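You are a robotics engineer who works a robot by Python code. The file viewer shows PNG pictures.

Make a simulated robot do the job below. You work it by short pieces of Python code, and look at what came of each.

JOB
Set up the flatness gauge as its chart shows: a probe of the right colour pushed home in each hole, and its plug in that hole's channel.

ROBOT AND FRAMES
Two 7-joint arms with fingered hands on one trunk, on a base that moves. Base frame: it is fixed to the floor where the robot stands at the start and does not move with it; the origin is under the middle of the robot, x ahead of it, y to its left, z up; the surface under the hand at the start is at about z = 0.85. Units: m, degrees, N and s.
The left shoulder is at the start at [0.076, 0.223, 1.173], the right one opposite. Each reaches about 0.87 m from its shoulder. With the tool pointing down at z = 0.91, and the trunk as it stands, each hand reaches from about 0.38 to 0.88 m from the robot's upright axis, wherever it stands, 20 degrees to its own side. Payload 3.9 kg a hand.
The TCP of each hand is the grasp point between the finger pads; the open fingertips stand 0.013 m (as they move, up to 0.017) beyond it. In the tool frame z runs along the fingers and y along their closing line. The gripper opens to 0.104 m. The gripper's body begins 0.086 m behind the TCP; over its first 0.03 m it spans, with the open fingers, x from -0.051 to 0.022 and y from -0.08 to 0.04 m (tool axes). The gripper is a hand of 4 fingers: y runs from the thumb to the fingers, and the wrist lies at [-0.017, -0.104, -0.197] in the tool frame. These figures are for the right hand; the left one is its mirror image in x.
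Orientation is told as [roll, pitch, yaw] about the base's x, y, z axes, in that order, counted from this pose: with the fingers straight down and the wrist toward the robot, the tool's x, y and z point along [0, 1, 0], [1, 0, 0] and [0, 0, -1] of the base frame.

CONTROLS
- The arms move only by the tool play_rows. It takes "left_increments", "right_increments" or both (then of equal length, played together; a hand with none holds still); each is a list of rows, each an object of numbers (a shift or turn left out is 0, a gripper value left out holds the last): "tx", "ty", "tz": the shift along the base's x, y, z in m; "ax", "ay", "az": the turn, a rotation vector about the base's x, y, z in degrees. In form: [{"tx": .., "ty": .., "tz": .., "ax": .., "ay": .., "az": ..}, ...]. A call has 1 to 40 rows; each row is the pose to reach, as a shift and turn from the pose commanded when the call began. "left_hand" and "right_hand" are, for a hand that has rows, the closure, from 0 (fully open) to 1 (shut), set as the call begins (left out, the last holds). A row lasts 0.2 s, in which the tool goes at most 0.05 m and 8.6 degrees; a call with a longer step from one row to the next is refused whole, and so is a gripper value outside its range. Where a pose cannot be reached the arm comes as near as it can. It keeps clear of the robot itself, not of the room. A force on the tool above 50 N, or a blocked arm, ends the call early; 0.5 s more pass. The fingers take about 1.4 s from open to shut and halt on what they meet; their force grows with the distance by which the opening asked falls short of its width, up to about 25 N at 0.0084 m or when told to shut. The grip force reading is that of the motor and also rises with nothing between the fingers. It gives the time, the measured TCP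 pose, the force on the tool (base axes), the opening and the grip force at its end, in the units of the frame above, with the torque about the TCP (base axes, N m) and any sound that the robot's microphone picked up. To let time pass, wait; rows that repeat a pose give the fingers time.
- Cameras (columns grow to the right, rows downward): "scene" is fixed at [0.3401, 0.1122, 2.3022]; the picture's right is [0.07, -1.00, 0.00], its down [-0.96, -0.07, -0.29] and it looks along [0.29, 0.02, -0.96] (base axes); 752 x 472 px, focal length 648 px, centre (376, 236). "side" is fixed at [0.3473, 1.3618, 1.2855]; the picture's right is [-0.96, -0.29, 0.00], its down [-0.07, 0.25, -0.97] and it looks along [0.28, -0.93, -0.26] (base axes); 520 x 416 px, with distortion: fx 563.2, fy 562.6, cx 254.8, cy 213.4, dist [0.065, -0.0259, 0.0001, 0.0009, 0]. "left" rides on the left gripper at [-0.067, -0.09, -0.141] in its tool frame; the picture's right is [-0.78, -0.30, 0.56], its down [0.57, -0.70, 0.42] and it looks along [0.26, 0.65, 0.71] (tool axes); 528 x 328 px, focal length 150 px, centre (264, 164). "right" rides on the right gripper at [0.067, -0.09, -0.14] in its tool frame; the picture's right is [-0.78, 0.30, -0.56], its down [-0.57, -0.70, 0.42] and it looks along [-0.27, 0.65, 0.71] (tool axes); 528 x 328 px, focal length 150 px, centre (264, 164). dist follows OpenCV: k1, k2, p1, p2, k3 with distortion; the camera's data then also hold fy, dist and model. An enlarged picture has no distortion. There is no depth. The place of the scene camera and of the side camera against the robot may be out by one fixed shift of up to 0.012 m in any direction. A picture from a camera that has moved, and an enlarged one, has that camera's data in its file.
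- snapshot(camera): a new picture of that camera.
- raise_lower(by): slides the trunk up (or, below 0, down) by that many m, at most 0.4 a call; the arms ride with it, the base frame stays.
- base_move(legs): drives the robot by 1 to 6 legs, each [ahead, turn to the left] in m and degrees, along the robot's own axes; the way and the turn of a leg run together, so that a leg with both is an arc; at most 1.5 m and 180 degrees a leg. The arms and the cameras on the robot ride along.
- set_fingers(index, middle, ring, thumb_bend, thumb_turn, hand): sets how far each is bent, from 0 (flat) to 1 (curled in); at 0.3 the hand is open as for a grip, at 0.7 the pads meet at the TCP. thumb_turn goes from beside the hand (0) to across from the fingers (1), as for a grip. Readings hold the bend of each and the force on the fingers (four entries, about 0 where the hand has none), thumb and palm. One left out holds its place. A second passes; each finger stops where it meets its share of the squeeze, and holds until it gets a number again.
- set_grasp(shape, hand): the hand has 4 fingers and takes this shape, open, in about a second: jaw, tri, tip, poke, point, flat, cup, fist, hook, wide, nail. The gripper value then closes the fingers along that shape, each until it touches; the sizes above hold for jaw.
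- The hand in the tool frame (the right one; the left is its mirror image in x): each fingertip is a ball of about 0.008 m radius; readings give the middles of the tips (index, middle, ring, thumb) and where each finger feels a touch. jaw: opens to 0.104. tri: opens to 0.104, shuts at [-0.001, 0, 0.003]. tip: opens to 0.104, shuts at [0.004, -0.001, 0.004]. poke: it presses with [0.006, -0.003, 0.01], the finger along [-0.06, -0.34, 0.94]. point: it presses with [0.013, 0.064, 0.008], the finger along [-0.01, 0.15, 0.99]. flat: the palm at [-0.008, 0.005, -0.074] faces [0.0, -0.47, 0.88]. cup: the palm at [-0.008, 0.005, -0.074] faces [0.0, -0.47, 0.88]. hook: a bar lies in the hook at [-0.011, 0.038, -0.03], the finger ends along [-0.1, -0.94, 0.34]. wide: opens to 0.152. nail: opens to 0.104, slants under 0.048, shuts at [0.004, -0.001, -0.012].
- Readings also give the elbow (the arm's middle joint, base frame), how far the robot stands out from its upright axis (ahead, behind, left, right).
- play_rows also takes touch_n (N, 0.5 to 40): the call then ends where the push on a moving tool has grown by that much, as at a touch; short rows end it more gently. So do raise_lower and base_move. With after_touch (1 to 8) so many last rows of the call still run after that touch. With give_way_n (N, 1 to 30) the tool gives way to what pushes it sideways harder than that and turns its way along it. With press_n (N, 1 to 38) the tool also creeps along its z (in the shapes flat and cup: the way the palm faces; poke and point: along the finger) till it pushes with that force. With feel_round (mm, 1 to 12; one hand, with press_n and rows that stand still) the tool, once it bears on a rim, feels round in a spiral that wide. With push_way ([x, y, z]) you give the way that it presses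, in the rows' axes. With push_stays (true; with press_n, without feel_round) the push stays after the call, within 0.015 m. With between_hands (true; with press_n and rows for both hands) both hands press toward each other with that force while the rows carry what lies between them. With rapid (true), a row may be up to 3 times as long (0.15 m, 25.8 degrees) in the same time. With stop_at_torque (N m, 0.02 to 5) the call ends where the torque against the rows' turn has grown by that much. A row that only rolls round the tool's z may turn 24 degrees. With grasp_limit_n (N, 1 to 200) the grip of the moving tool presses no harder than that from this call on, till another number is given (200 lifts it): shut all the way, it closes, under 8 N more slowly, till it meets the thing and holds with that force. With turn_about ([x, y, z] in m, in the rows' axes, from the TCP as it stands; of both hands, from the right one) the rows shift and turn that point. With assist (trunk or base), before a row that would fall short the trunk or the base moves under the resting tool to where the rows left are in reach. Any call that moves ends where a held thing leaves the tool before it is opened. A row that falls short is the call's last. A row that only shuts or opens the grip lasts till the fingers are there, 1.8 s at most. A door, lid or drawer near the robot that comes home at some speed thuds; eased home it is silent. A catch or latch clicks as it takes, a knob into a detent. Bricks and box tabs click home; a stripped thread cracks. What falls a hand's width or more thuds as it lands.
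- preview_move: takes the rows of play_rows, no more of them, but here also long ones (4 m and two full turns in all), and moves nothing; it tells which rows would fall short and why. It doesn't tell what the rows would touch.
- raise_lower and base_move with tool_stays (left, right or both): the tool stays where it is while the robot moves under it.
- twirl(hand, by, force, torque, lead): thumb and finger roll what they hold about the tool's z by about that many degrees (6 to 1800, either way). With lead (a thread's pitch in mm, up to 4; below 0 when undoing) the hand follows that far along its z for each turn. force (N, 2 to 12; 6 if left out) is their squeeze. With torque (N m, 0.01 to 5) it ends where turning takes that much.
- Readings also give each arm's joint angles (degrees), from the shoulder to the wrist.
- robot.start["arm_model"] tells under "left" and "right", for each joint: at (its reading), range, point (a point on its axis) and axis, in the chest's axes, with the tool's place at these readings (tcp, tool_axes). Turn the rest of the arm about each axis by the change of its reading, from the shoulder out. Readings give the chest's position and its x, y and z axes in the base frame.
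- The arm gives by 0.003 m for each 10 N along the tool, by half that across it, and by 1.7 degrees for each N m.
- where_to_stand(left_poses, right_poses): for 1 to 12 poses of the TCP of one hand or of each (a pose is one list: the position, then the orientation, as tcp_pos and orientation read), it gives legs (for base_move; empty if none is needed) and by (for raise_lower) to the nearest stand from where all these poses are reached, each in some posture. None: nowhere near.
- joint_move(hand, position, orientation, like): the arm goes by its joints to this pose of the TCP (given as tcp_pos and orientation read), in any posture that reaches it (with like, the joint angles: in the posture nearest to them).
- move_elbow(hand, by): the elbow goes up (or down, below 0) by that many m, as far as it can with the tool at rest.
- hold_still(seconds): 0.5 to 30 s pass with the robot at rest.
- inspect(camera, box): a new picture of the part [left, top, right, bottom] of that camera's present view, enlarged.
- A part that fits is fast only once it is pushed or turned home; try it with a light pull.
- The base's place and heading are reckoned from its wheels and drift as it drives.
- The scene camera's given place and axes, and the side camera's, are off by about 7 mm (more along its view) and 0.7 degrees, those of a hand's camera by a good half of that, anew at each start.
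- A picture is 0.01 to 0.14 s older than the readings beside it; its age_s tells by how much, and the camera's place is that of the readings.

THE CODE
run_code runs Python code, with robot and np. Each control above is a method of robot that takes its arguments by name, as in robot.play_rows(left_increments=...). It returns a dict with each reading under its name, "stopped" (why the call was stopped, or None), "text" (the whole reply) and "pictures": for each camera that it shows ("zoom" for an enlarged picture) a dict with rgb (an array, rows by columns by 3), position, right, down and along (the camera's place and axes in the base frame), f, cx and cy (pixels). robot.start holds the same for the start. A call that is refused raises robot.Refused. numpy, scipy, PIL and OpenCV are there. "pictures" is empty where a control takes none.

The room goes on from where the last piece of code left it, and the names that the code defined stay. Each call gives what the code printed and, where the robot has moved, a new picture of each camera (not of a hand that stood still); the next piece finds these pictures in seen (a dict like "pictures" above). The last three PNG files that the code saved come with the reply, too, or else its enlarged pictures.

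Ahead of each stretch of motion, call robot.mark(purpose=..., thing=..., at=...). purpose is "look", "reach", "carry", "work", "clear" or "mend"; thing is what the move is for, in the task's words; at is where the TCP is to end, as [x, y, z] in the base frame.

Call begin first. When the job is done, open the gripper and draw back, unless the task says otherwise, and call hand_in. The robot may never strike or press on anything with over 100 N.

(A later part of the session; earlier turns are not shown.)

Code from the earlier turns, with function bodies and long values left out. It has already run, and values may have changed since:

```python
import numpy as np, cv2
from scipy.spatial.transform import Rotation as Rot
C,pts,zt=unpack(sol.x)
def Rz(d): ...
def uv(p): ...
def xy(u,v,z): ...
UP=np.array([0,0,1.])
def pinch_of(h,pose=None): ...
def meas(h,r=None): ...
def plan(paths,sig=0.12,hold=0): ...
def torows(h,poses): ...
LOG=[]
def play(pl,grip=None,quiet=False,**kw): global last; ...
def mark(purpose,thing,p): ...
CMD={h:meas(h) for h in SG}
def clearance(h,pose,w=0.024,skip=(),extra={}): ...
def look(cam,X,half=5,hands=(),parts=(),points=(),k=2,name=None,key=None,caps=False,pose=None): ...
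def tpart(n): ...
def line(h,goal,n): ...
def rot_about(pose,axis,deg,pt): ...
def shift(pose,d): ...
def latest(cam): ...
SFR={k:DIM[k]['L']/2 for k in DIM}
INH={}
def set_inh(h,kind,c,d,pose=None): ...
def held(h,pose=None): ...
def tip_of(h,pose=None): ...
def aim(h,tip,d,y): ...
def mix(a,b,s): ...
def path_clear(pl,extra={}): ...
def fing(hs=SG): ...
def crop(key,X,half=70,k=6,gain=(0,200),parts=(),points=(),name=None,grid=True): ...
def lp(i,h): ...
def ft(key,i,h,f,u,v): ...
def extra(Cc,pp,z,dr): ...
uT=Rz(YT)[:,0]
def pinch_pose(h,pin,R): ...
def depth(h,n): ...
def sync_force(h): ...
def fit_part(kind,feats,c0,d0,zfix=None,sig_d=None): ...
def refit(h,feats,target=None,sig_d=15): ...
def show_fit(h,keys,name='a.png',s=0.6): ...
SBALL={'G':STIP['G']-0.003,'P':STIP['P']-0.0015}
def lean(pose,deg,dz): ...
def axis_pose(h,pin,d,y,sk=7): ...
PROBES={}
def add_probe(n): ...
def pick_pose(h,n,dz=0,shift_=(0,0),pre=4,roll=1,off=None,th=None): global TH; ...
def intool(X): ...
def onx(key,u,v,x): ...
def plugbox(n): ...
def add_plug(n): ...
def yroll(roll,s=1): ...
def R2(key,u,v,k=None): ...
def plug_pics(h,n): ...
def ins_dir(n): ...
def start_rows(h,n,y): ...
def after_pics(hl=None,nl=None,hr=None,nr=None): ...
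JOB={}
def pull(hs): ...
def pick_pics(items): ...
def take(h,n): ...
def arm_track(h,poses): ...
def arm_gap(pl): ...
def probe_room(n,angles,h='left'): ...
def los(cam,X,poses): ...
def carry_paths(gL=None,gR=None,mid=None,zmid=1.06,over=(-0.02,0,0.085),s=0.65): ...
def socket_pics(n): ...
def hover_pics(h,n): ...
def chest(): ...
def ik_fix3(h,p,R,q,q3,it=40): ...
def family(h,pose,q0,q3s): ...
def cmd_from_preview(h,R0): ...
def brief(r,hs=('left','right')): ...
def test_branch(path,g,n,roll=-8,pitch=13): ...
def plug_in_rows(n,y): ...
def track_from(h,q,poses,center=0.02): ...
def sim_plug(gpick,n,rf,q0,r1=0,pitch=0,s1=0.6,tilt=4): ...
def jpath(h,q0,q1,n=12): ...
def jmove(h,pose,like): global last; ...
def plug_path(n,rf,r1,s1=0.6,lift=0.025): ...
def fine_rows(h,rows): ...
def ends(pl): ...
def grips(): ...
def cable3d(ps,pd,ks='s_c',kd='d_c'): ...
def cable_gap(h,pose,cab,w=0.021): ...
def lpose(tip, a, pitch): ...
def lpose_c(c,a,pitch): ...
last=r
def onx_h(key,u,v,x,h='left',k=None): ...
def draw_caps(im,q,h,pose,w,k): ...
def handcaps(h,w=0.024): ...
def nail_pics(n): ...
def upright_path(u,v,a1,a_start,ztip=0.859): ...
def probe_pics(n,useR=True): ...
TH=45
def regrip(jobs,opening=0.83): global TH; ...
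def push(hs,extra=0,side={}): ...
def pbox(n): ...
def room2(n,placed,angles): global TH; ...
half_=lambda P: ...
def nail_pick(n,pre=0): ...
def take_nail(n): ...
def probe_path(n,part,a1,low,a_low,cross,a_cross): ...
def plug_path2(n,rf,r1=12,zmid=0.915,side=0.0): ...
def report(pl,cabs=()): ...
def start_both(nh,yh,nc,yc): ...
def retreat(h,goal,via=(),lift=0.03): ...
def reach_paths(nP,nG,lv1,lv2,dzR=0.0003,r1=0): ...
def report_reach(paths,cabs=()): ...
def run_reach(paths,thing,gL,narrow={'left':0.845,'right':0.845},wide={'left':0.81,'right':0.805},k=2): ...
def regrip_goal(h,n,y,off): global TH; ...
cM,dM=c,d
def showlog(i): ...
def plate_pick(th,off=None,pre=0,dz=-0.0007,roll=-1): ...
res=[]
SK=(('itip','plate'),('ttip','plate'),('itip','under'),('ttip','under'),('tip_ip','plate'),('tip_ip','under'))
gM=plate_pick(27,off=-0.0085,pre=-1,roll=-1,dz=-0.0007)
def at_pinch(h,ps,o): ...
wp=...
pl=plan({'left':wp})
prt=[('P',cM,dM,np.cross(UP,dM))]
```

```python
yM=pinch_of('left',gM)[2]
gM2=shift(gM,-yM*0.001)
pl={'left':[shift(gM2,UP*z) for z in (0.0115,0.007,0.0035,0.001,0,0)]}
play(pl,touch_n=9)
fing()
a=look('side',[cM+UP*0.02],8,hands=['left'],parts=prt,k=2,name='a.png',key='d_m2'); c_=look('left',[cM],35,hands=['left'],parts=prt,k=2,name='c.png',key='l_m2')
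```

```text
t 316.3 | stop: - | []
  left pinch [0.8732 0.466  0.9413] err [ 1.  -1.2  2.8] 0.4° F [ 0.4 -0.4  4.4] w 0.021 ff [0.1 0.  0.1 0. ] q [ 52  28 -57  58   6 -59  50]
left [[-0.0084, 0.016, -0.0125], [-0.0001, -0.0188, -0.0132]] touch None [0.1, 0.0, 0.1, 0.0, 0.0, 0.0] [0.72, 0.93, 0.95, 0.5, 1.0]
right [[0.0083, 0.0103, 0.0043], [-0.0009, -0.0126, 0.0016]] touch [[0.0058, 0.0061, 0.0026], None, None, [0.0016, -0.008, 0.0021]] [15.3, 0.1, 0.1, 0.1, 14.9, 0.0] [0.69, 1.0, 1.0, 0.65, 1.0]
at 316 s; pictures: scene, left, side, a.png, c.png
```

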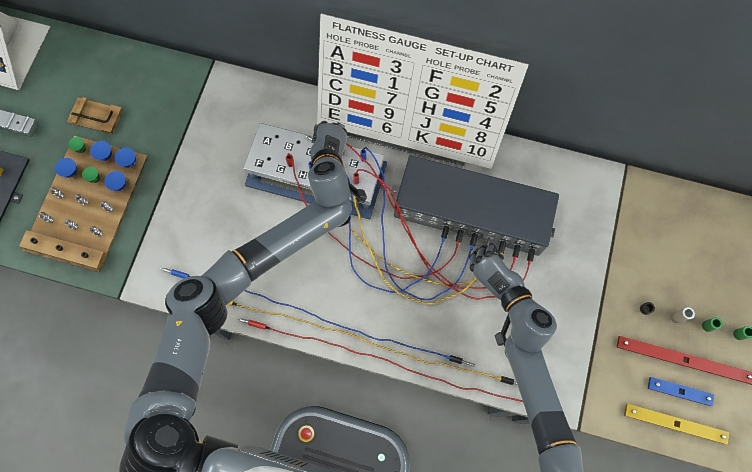

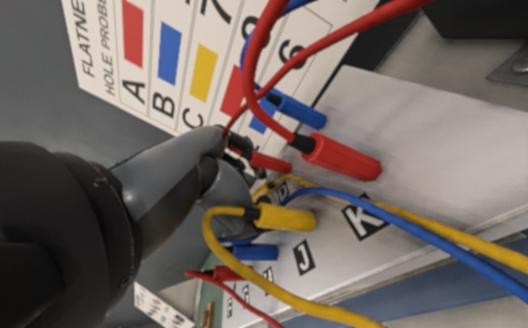

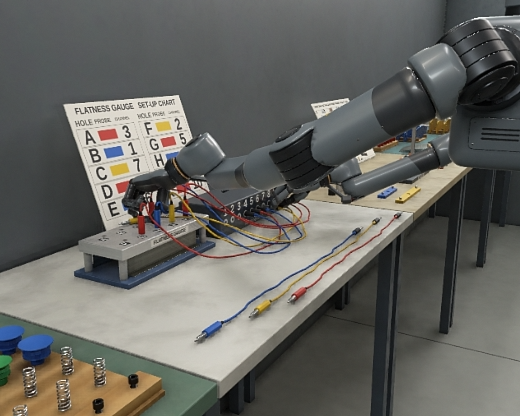

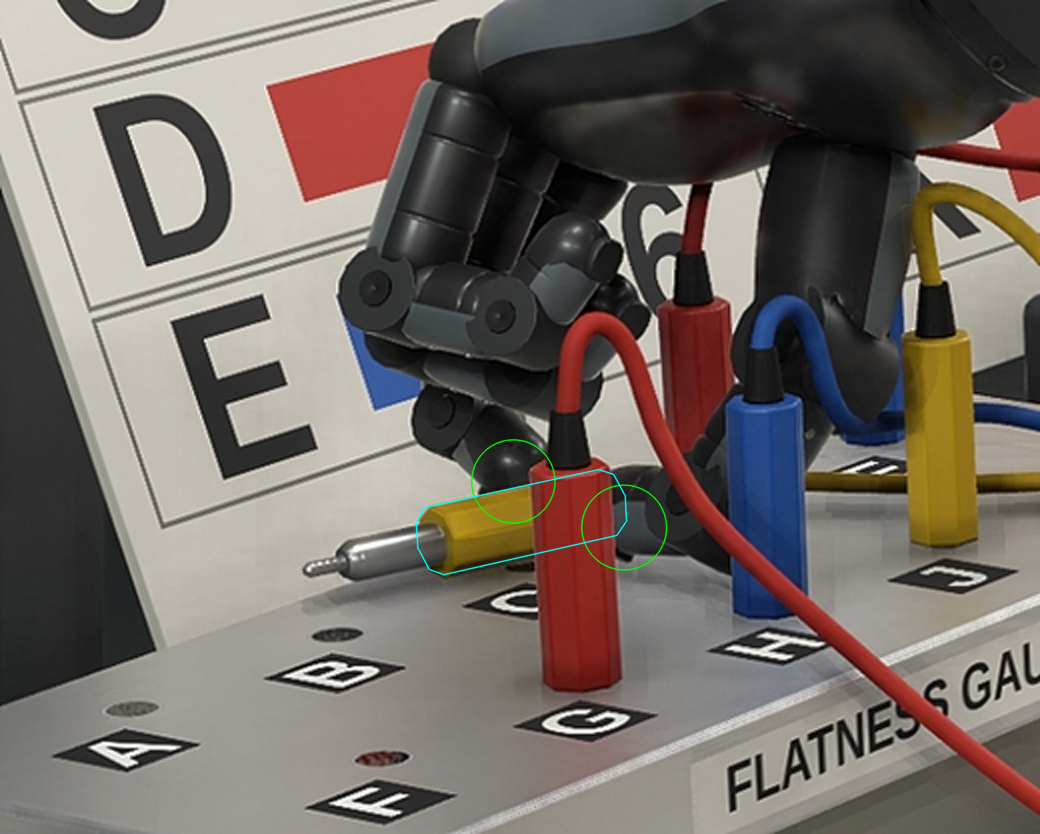

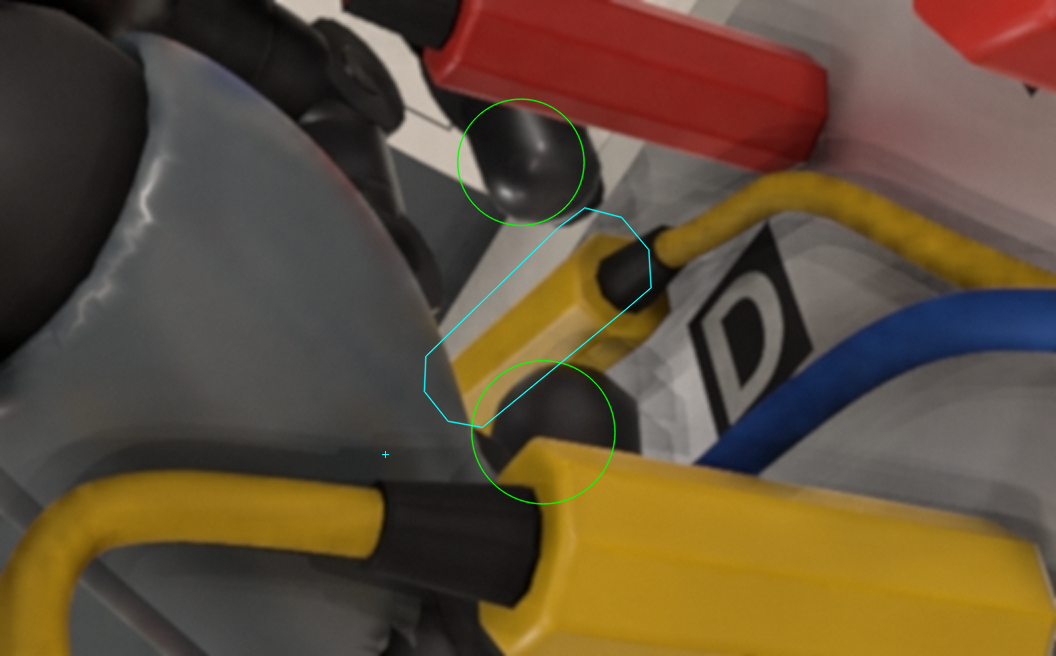

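```python
gM3=shift(gM2,-yM*0.0012-UP*0.0025)
play({'left':[mix(gM2,gM3,0.6),gM3,gM3]},touch_n=8)
fing()
z_=uv(pinch_of('left',meas('left'))[0])[2]
if z_<0.9402 and not last['stopped']:
    play({'left':[CMD['left']]*4},{'left':1.0},grasp_limit_n=9)
    fing()
a=look('side',[cM+UP*0.02],8,hands=['left'],parts=prt,k=2,name='a.png',key='d_m2'); c_=look('left',[cM],35,hands=['left'],parts=prt,k=2,name='c.png',key='l_m2')
```

```text
t 317.4 | stop: - | []
  left pinch [0.8711 0.4659 0.9404] err [ 0.1 -1.6  4.4] 0.3° F [-0.1 -0.   7.1] w 0.021 ff [0.1 0.  0.1 1.6] q [ 52  27 -58  57   6 -59  50]
left [[-0.0084, 0.016, -0.0125], [0.0001, -0.0181, -0.0132]] touch [None, None, None, [-0.0043, -0.0222, -0.0051]] [0.1, 0.0, 0.1, 0.0, 1.6, 0.0] [0.72, 0.93, 0.95, 0.5, 1.0]
right [[0.0083, 0.0103, 0.0043], [-0.0009, -0.0126, 0.0016]] touch [[0.0062, 0.0058, 0.0031], None, None, [0.0012, -0.0075, 0.0021]] [15.5, 0.0, 0.1, 0.0, 15.0, 0.0] [0.69, 1.0, 1.0, 0.65, 1.0]
at 317 s; pictures: scene, side, a.png, c.png
```

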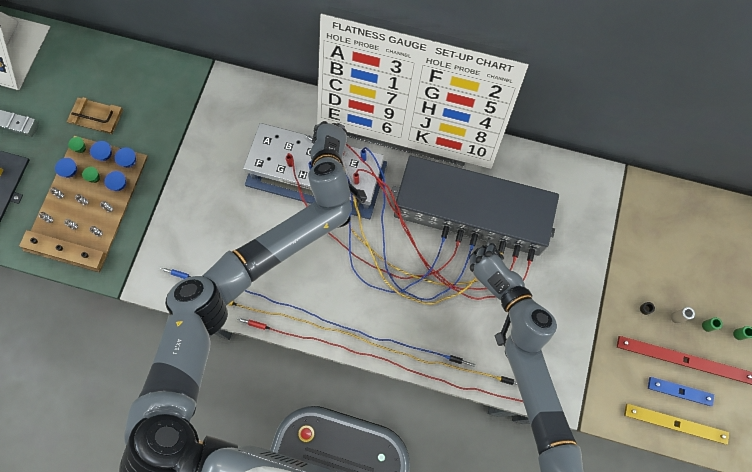

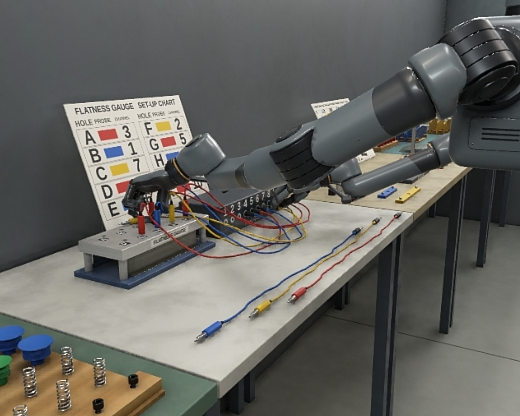

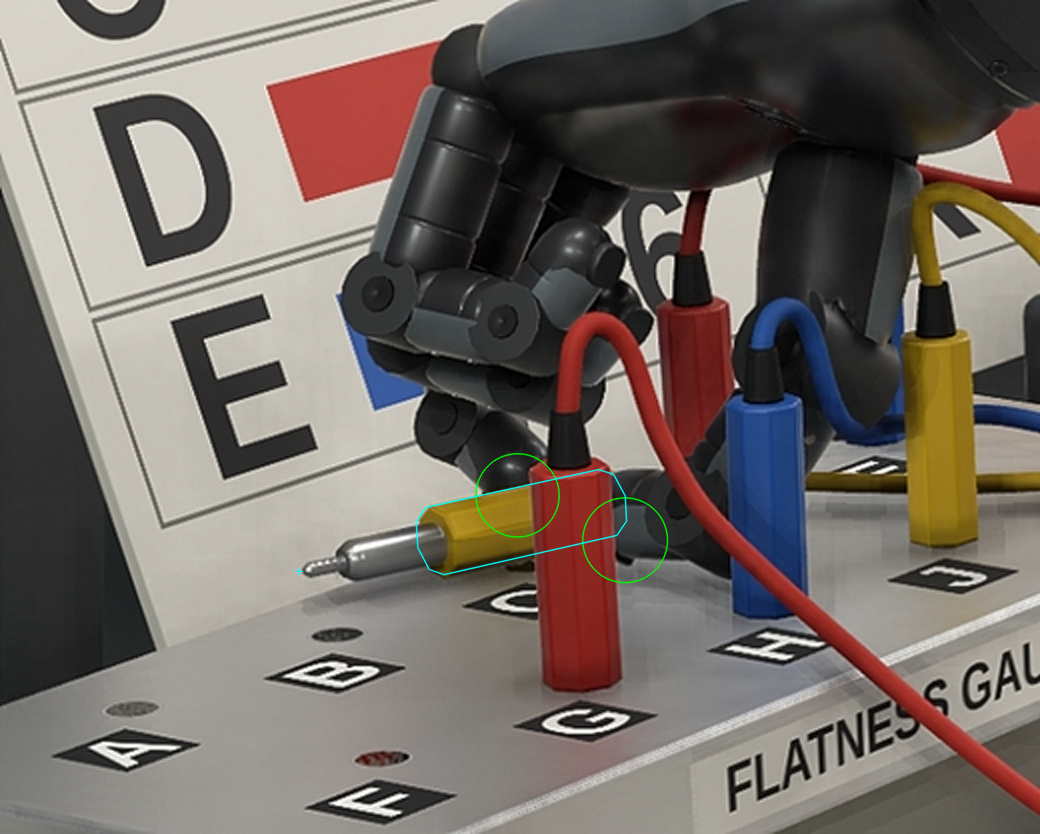

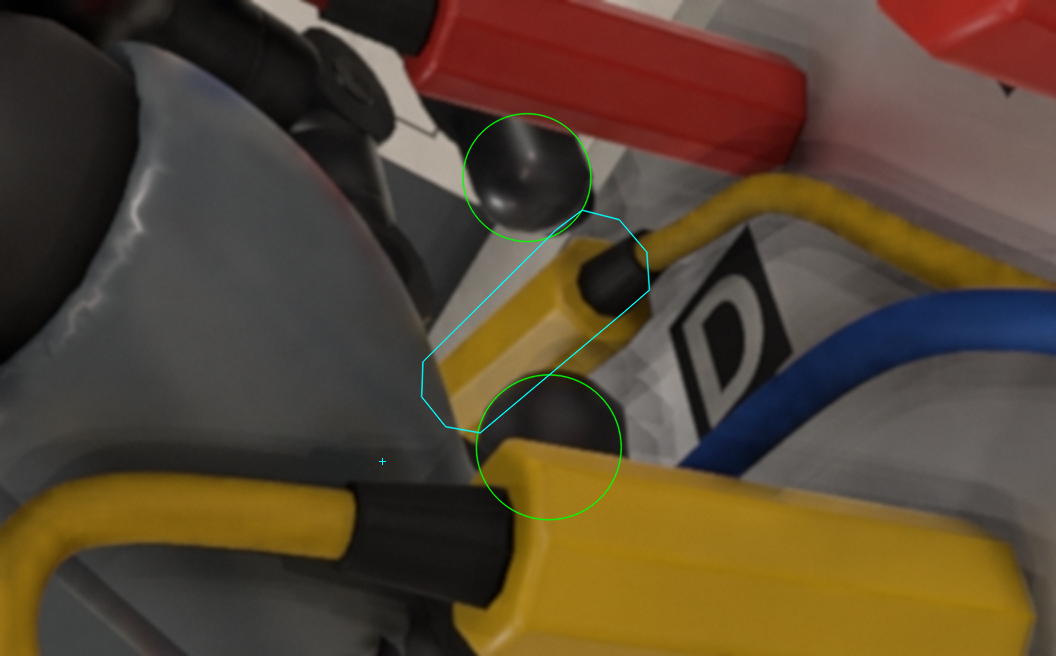

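```python
play({'left':[CMD['left']]*4},{'left':1.0},grasp_limit_n=9)
fing()
showlog(len(LOG)-1)
a=look('side',[cM+UP*0.02],8,hands=['left'],parts=prt,k=2,name='a.png',key='d_m2'); c_=look('left',[cM],35,hands=['left'],parts=prt,k=2,name='c.png',key='l_m2')
```

```text
t 319.3 | stop: - | []
  left pinch [0.8716 0.4655 0.9397] err [ 0.6 -2.   3.7] 0.2° F [-0.6 -1.8  5.9] w 0.0088 ff [7.8 0.  0.  7.3] q [ 52  27 -58  57   5 -59  50]
left [[-0.0082, 0.0099, -0.0118], [0.0002, -0.0139, -0.014]] touch [[-0.0056, 0.0059, -0.0081], None, None, [-0.0017, -0.0086, -0.0122]] [7.8, 0.0, 0.0, 0.0, 7.3, 0.1] [0.74, 1.0, 1.0, 0.5, 1.0]
right [[0.0083, 0.0103, 0.0043], [-0.0009, -0.0126, 0.0016]] touch [[0.0066, 0.0053, 0.0028], None, None, [0.0015, -0.0081, 0.0019]] [15.0, 0.1, 0.0, 0.0, 14.9, 0.0] [0.69, 1.0, 1.0, 0.65, 1.0]
115 t 319.3 pinch [0.8716 0.4655 0.9397] w 0.0088 ff 7.8 7.3 F [ 0.2 -1.1  5. ] touch [[0.8786, 0.4658, 0.9364], [0.8634, 0.4681, 0.9391]] tips [-0.0082, 0.0099, -0.0118] [0.0002, -0.0139, -0.014] 
at 319 s; pictures: scene, left, side, a.png, c.png
```

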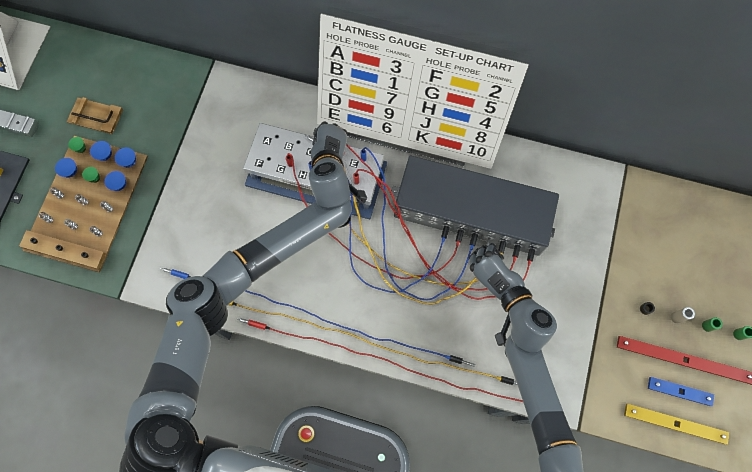

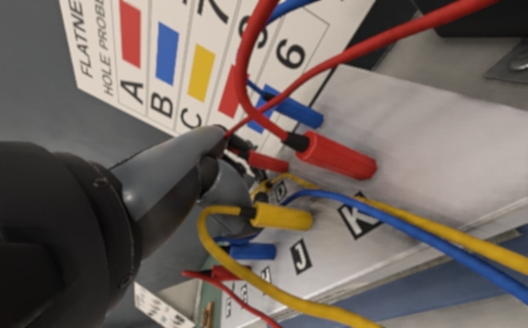

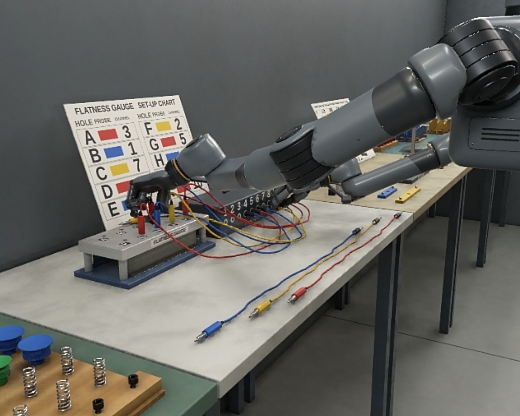

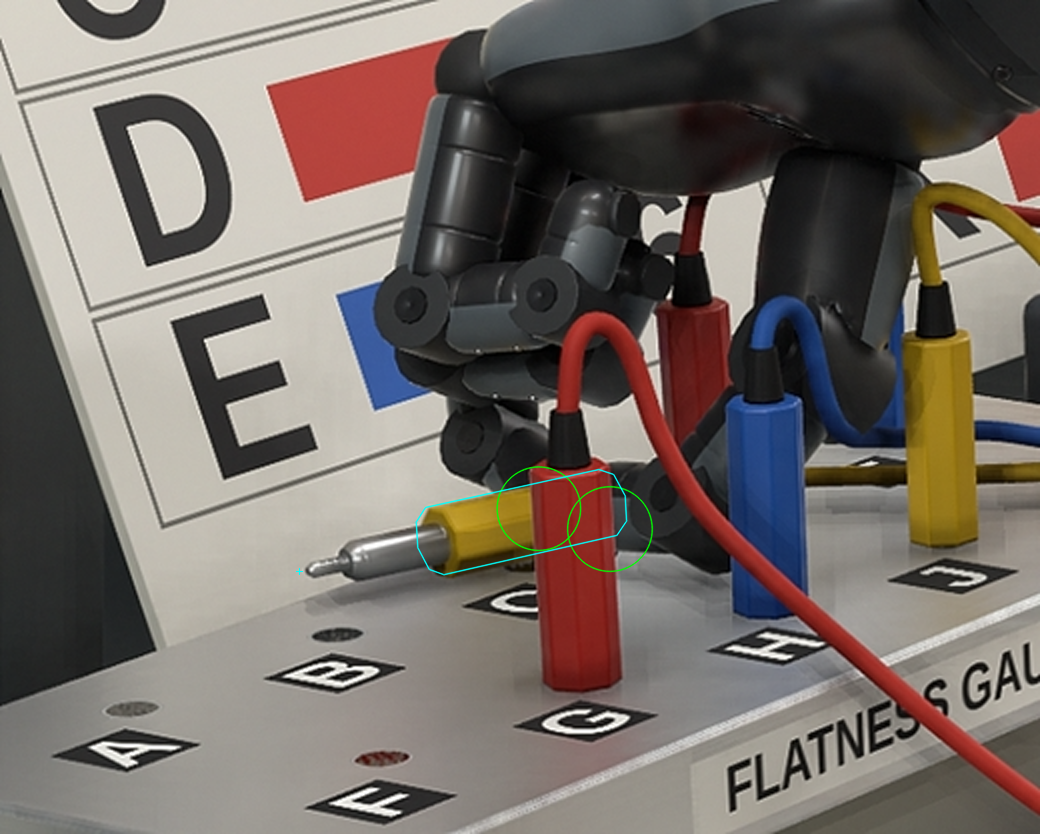

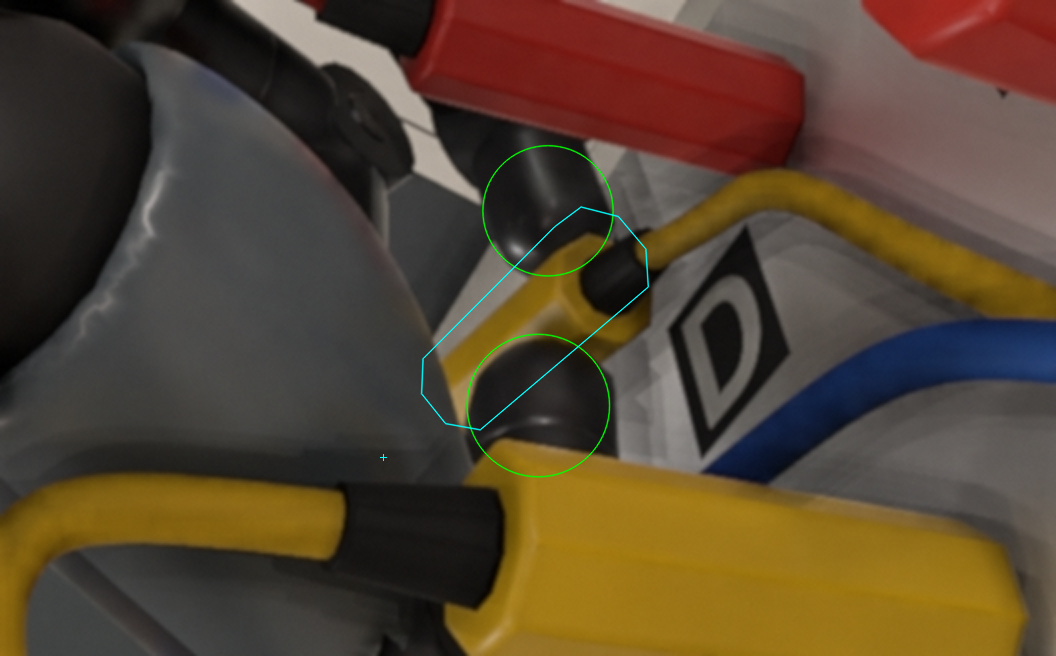

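```python
set_inh('left','P',cM-yM*0.0015-UP*0.0003,dM,meas('left'))
aC=11; yC=Rz(aC)@uT
gL=aim('left',pts['C']+UP*0.008,-UP,yC)
a0=CMD['left']
def up_pose(s,o): return at_pinch('left',lpose(xy(0,0,0),-16.5+(aC+16.5)*s,90*s),o)
oG=pinch_of('left',gL)[0]; print(uv(oG))
wp=[shift(a0,UP*0.009)+(0.03,),shift(a0,UP*0.032)+(0.07,),up_pose(0.3,xy(0.871,0.472,0.991))+(0.1,30),up_pose(0.65,xy(0.869,0.479,1.003))+(0.1,30),shift(gL,UP*0.008)+(0.1,30),gL+(0.03,)]
pl=plan({'left':wp})
for ps in pl['left']: print(np.round(uv(pinch_of('left',ps)[0]),3),np.round(uv(tip_of('left',ps)),3),clearance('left',ps,0.010,skip=SK,extra=PROBES))
tr=arm_gap(pl)
print(np.round(track_from('left',last['left_joint angles'],fine_rows('left',pl['left']),0.0)[-1]))
for cam in ('side','scene'): print(los(cam,tip_of('left',gL),{'left':gL,'right':CMD['right']}))
for dep in (0.013,0.016,0.019): print(dep,clearance('left',aim('left',pts['C']-UP*dep,-UP,yC),0.009,extra=PROBES))
```

```text
left in hand: c [10.7 -0.7 -0. ] d(deg y,n) [ -0.9 -18. ]
[0.8688 0.4846 0.9966]
[0.871 0.467 0.937] [0.886 0.524 0.934] {'plate': (3, 'thumb'), 'chart': (13, 'idx'), 'prJ': (2, 'thumb'), 'prD': (9, 'palm'), 'prH': (4, 'thumb')}
[0.871 0.467 0.941] [0.886 0.524 0.937] {'plate': (6, 'thumb'), 'chart': (13, 'idx'), 'prJ': (3, 'thumb'), 'prD': (13, 'palm'), 'prH': (4, 'thumb')}
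[0.871 0.467 0.948] [0.886 0.524 0.945] {'plate': (14, 'thumb'), 'chart': (13, 'idx'), 'prJ': (7, 'thumb'), 'prD': (19, 'idx'), 'prH': (4, 'thumb')}
[0.871 0.467 0.96 ] [0.886 0.524 0.957] {'chart': (13, 'idx'), 'prJ': (12, 'thumb'), 'prH': (9, 'thumb')}
[0.871 0.468 0.97 ] [0.885 0.524 0.964] {'chart': (13, 'idx'), 'prJ': (20, 'thumb'), 'prH': (11, 'thumb')}
[0.871 0.469 0.975] [0.884 0.525 0.964] {'chart': (12, 'idx'), 'prH': (13, 'tip_ip')}
[0.871 0.47  0.98 ] [0.882 0.524 0.963] {'chart': (13, 'idx'), 'prH': (14, 'tip_ip')}
[0.871 0.471 0.985] [0.88  0.524 0.962] {'chart': (15, 'idx'), 'prH': (16, 'tip_ip')}
[0.871 0.472 0.989] [0.878 0.523 0.961] {'chart': (17, 'idx'), 'prH': (19, 'tip_ip')}
[0.871 0.473 0.993] [0.876 0.521 0.96 ] {'chart': (19, 'idx')}
[0.871 0.474 0.995] [0.875 0.519 0.957] {}
[0.87  0.475 0.997] [0.873 0.516 0.955] {}
[0.87  0.477 0.999] [0.871 0.513 0.954] {}
[0.869 0.478 1.001] [0.869 0.51  0.952] {}
[0.869 0.479 1.003] [0.868 0.506 0.951] {}
[0.869 0.48  1.004] [0.868 0.502 0.949] {}
[0.869 0.481 1.004] [0.868 0.497 0.948] {}
[0.869 0.482 1.004] [0.868 0.493 0.947] {}
[0.869 0.483 1.005] [0.868 0.488 0.946] {}
[0.869 0.484 1.004] [0.869 0.483 0.946] {}
[0.869 0.485 1.001] [0.869 0.481 0.943] {}
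[0.869 0.485 0.997] [0.869 0.481 0.939] {'chart': (19, 'idx'), 'prG': (18, 'mr'), 'prH': (18, 'tip_ip')}
[0.869 0.485 0.997] [0.869 0.481 0.938] {'chart': (19, 'idx'), 'prG': (18, 'mr'), 'prH': (17, 'tip_ip')}
axis gap between arms min 0.403 at row 0 {'left': 'err 0.0000 margin 50', 'right': 'err 0.0000 margin 62'}
[ 37.  29. -12.  66.  63. -45.  49.   0.]
{'left': (19, 'mr'), 'right': (795, 'upper')}
{'left': (6, 'ttip'), 'right': (396, 'idx')}
0.013 {'plate': (9, 'mr'), 'chart': (19, 'idx'), 'prG': (13, 'thumb'), 'prH': (9, 'thumb')}
0.016 {'plate': (6, 'mr'), 'chart': (19, 'idx'), 'prG': (10, 'thumb'), 'prH': (8, 'thumb')}
0.019 {'plate': (3, 'mr'), 'chart': (19, 'idx'), 'prG': (7, 'thumb'), 'prH': (7, 'thumb')}
at 319 s; pictures: none, as the robot has not moved
```

```python
mark('mend','yellow probe back upright over hole C',gL[0])
play(pl)
grips()
probe_pics('C')
```

```text
t 324.4 | stop: - | []
  left pinch [0.8692 0.4838 0.9969] err [ 0.4 -0.8  0.3] 0.3° F [0.  0.  0.1] w 0.0087 ff [6.8 0.1 0.  6.7] q [ 37  29 -11  67  62 -46  50]
left w 0.0087 [6.8 6.7] contacts d,y,n [3.6 5.7 2.3] [ 0.6 -7.9  0.6]
right w 0.0098 [14.5 14.3] contacts d,y,n [-1.2  6.9  1.3] [-0.7 -8.2  0.3]
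left-camera rows start at 656
at 324 s; pictures: scene, left, side, a.png, b.png, c.png
```

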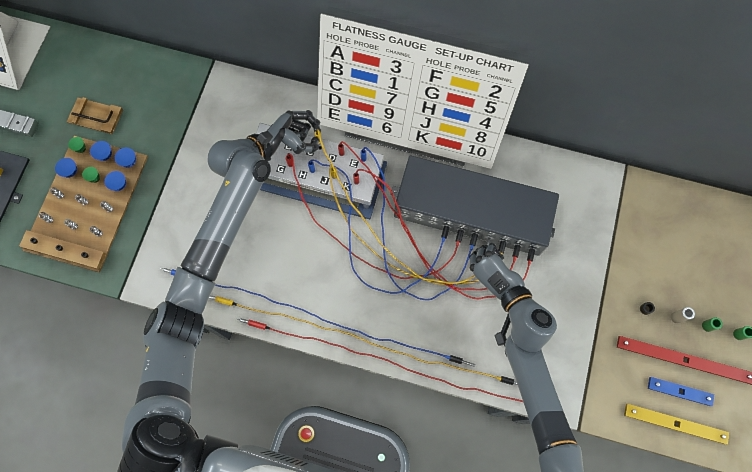

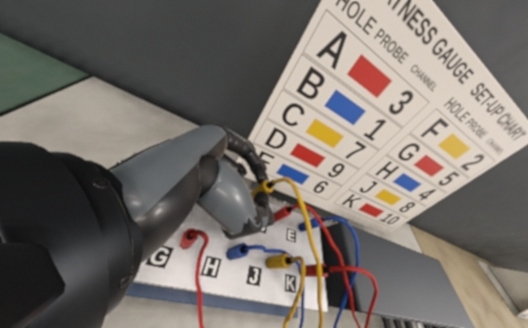

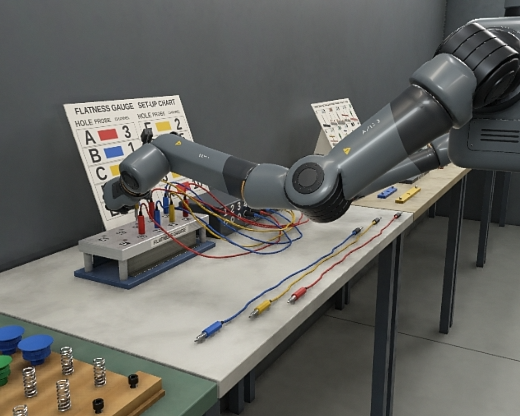

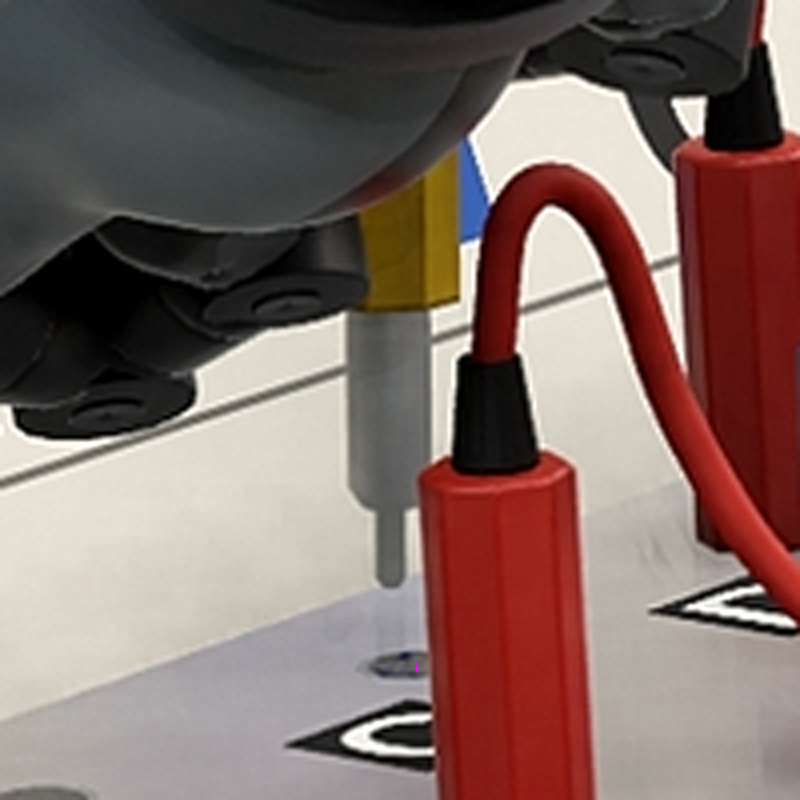

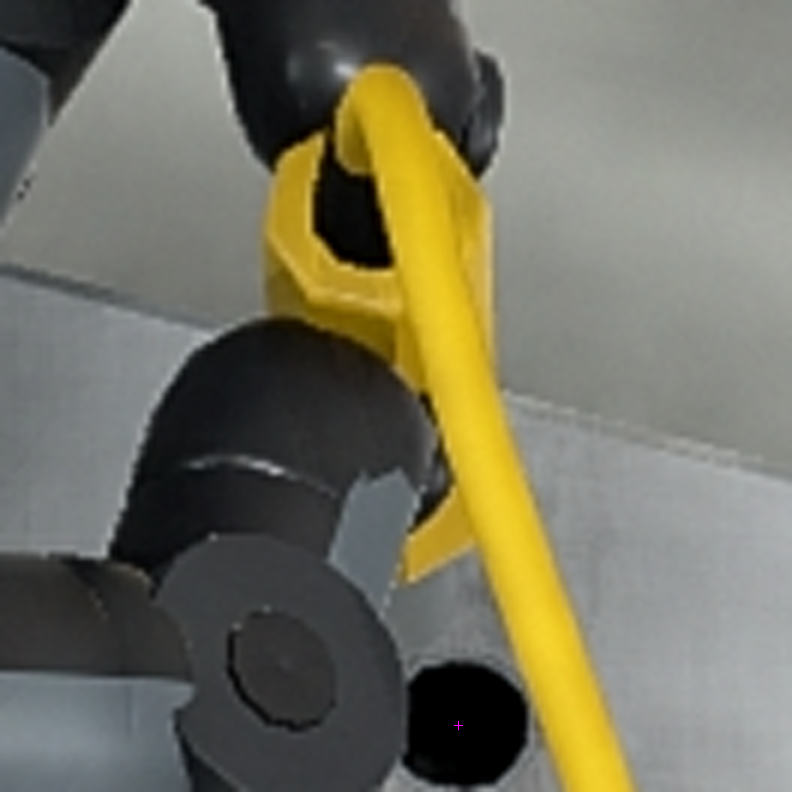

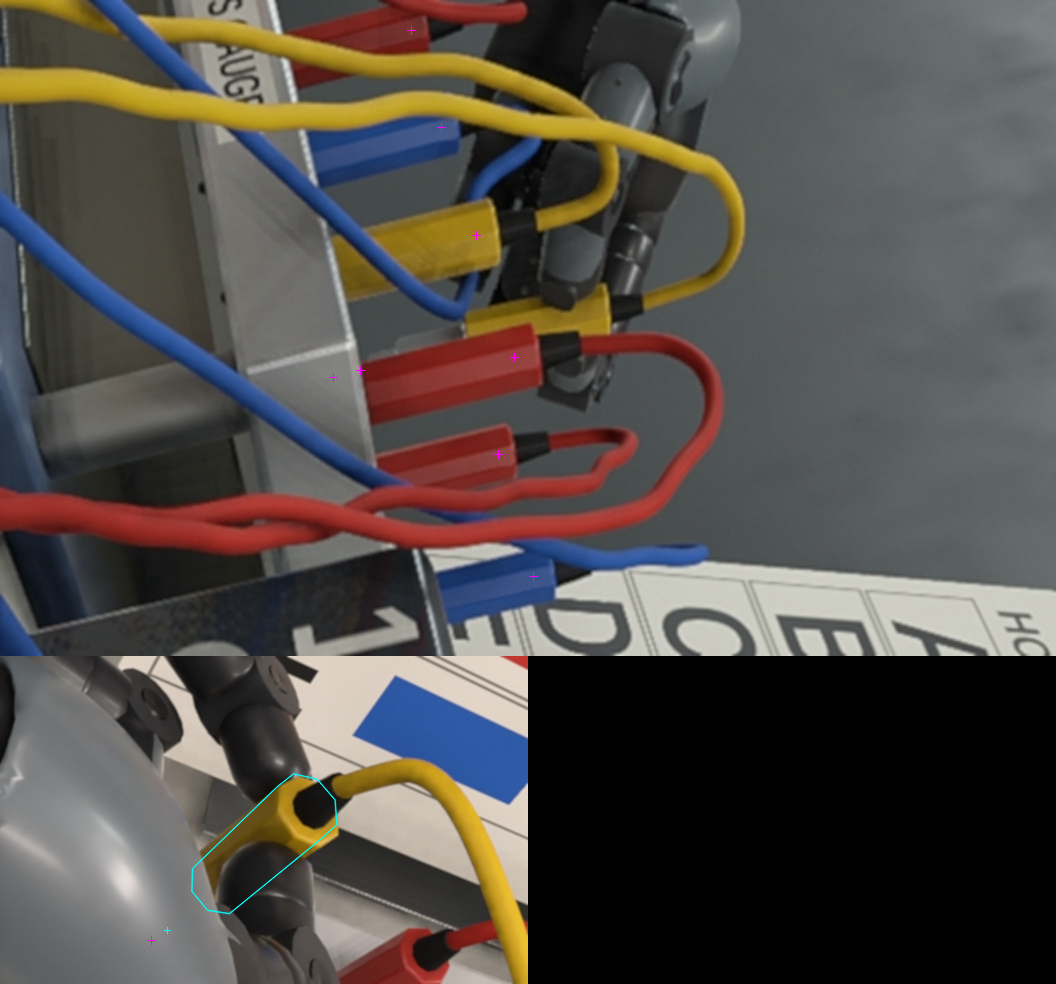

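```python
refit('left',[('d_hc',391,574,SBALL['P']),('d_hc',388,305,SFR['P']),('s_hc',378,214,-SFR['P']),('s_hc',385,490,None),('l_h',307,156,-SFR['P'])],'C')
A_=INH['left']
refit('left',[('d_hc',391,574,SBALL['P']),('d_hc',388,305,SFR['P']),('s_hc',378,214,-SFR['P']),('s_hc',385,490,None),('l_h',307,156,-SFR['P']),('r_h',609,310,None),('r_h',388,358,None)],'C')
for dep in (0.013,0.016,0.019): print(dep,clearance('left',aim('left',pts['C']-UP*dep,-UP,yC),0.009,extra=PROBES))
```

```text
res mm [0.7 0.8 0.1 0.1 0.3]
left in hand: c [10.9 -1.  -0.3] d(deg y,n) [ -0.5 -21.7]
dir uv [ -0.3   3.9 -57.2] tip-target mm [-0.6  3.4  7.8]
res mm [0.7 0.8 0.2 0.2 0.3 0.5 0.4]
left in hand: c [10.9 -1.  -0.3] d(deg y,n) [ -0.4 -21.6]
dir uv [ -0.2   3.8 -57.2] tip-target mm [-0.5  3.3  7.8]
0.013 {'plate': (6, 'mr'), 'chart': (19, 'idx'), 'prG': (10, 'thumb'), 'prH': (10, 'thumb')}
0.016 {'plate': (3, 'mr'), 'chart': (19, 'idx'), 'prG': (7, 'thumb'), 'prH': (9, 'thumb')}
0.019 {'plate': (0, 'mr'), 'chart': (19, 'idx'), 'prG': (4, 'thumb'), 'prH': (8, 'thumb')}
at 324 s; pictures: none, as the robot has not moved
```

```python
g0=aim('left',pts['C']+UP*0.002,-UP,yC)
L=line('left',g0,3)+[g0]+[shift(g0,-UP*s) for s in (0.003,0.006,0.0085,0.011,0.0135,0.016,0.0178,0.0178)]
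mark('work','start the yellow probe into hole C',L[-1][0])
play({'left':L},touch_n=5)
grips()
after_pics('left','C','right','7')
```

```text
t 327.1 | stop: - | []
  left pinch [0.869  0.4851 0.9739] err [-0.  0.  1.] 0.1° F [0.3 0.5 1.6] w 0.0087 ff [7.5 0.1 0.  7.1] q [ 37  27  -9  61  68 -44  42]
left w 0.0087 [7.5 7.1] contacts d,y,n [3.3 5.8 2.4] [ 0.7 -7.7  0.9]
right w 0.0098 [14.5 14.3] contacts d,y,n [-1.8  6.8  0.4] [-0.5 -7.3  0.1]
at 327 s; pictures: scene, left, side, a.png
```

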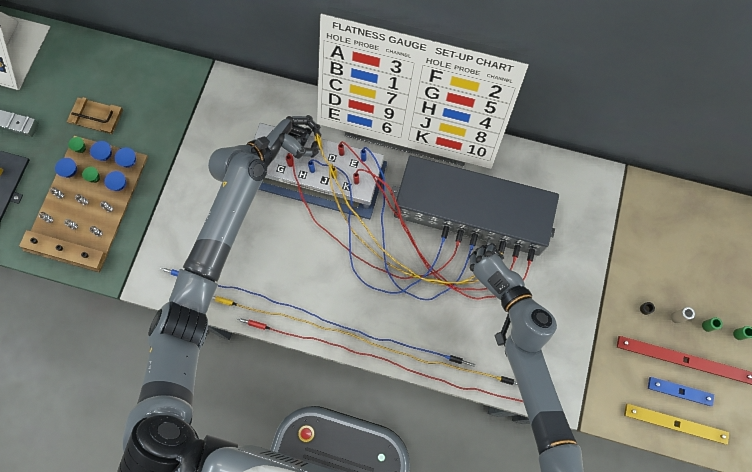

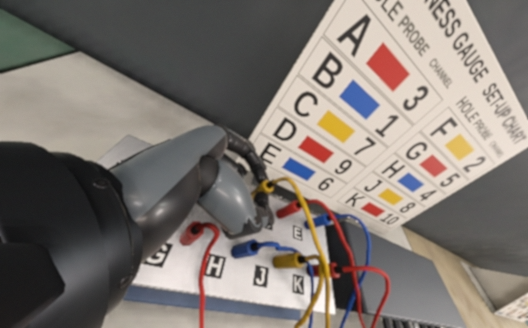

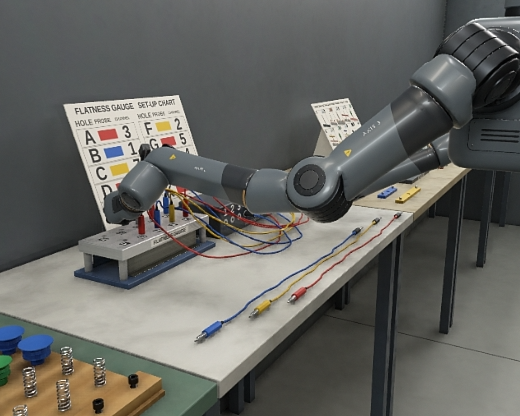

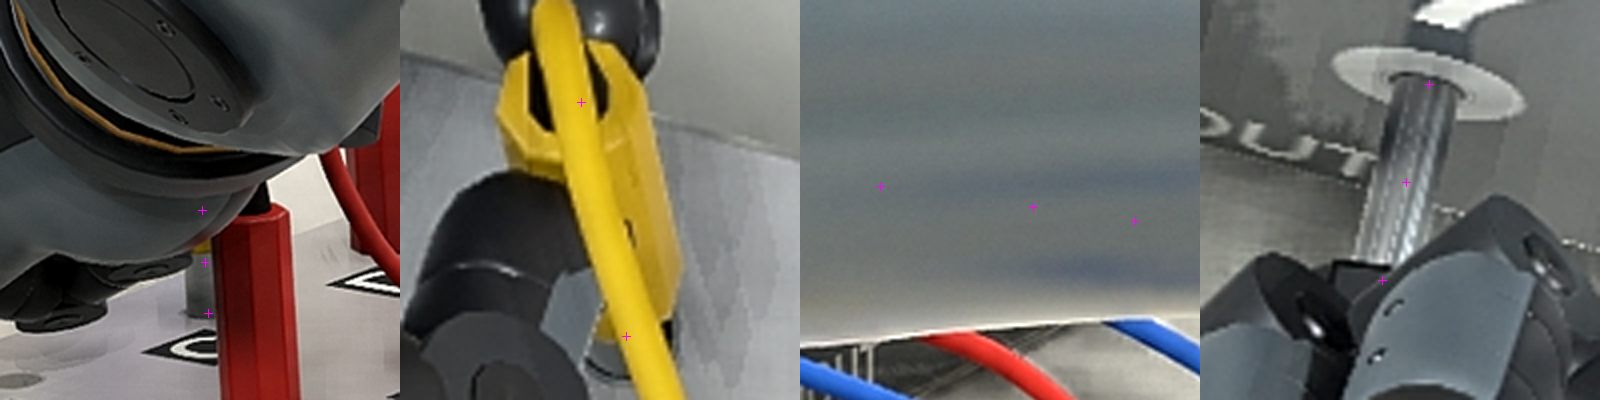

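```python
def regrip(jobs,opening=0.845,limit=16):
    global TH
    G={}
    for h,(n,y,off) in jobs.items():
        G[h],d,gap=regrip_goal(h,n,y,off); JOB[h]=dict(n=n,d=d,gap=gap,kind=INH[h][0])
    N=max(2,max(int(np.ceil(np.degrees(Rot.from_matrix(G[h][1]@CMD[h][1].T).magnitude())/6)) for h in G))
    pl={}
    for h in G:
        o0=pinch_of(h)[0]; o1=pinch_of(h,G[h])[0]; rows=[]
        for s in np.arange(1,N+1)/N:
            ps=mix(CMD[h],G[h],s); rows.append(shift(ps,o0+(o1-o0)*s-pinch_of(h,ps)[0]))
        pl[h]=[CMD[h]]*2+rows
    for h in jobs: INH.pop(h)
    r=play(pl,{h:opening for h in pl},quiet=True)
    if r['stopped']: brief(r); return r
    showlog(len(LOG)-1)
    return play({h:[CMD[h]]*2 for h in pl},{h:1.0 for h in pl},grasp_limit_n=limit)
yC=Rz(13)@uT
a,d1,g1=regrip_goal('left','C',yC,0.0003*np.cross(UP,yC)+0.0005*yC)
print(g1,[clearance('left',shift(a,-UP*s),0.012,extra=PROBES) for s in (0,g1+0.003)])
mark('work','firm grip on the yellow probe in C',a[0])
regrip({'left':('C',yC,0.0003*np.cross(UP,yC)+0.0005*yC)},limit=7)
grips(); showlog(len(LOG)-1)
after_pics('left','C','right','7')
c_=look('left',[pinch_of('left')[0]],25,hands=['left'],k=2,name='c.png',key='l_m2')
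```

```text
0.013199999999999965 [{'chart': (14, 'idx'), 'prG': (20, 'mr'), 'prH': (10, 'tip_ip')}, {'plate': (8, 'mr'), 'chart': (14, 'idx'), 'prG': (17, 'mr'), 'prH': (7, 'thumb')}]
118 t 329.8 pinch [0.8698 0.4813 0.9728] w 0.0157 ff 0.0 0.1 F [-0.   0.1  0.2] touch None tips [-0.0089, 0.015, -0.0112] [-0.0007, -0.0165, -0.0128] 
t 331.1 | stop: - | []
  left pinch [0.8701 0.4814 0.9729] err [ 0.8 -0.1  0.5] 0.2° F [0.6 0.4 0.1] w 0.0095 ff [7.  0.  0.  5.9] q [ 46  30 -26  62  43 -60  63]
left w 0.0095 [7.  5.9] contacts d,y,n [6.2 6.4 2.6] [-1.  -7.2  0.1]
right w 0.011 [15.2 14.9] contacts d,y,n [-1.   6.4  1. ] [-0.4 -7.6  1. ]
119 t 331.1 pinch [0.8701 0.4814 0.9729] w 0.0095 ff 7.0 5.9 F [ 0.4 -0.   0.1] touch [[0.8759, 0.481, 0.9656], [0.8633, 0.4796, 0.9747]] tips [-0.0082, 0.0115, -0.0113] [-0.0006, -0.0138, -0.0133]
at 331 s; pictures: scene, left, side, a.png, c.png
```

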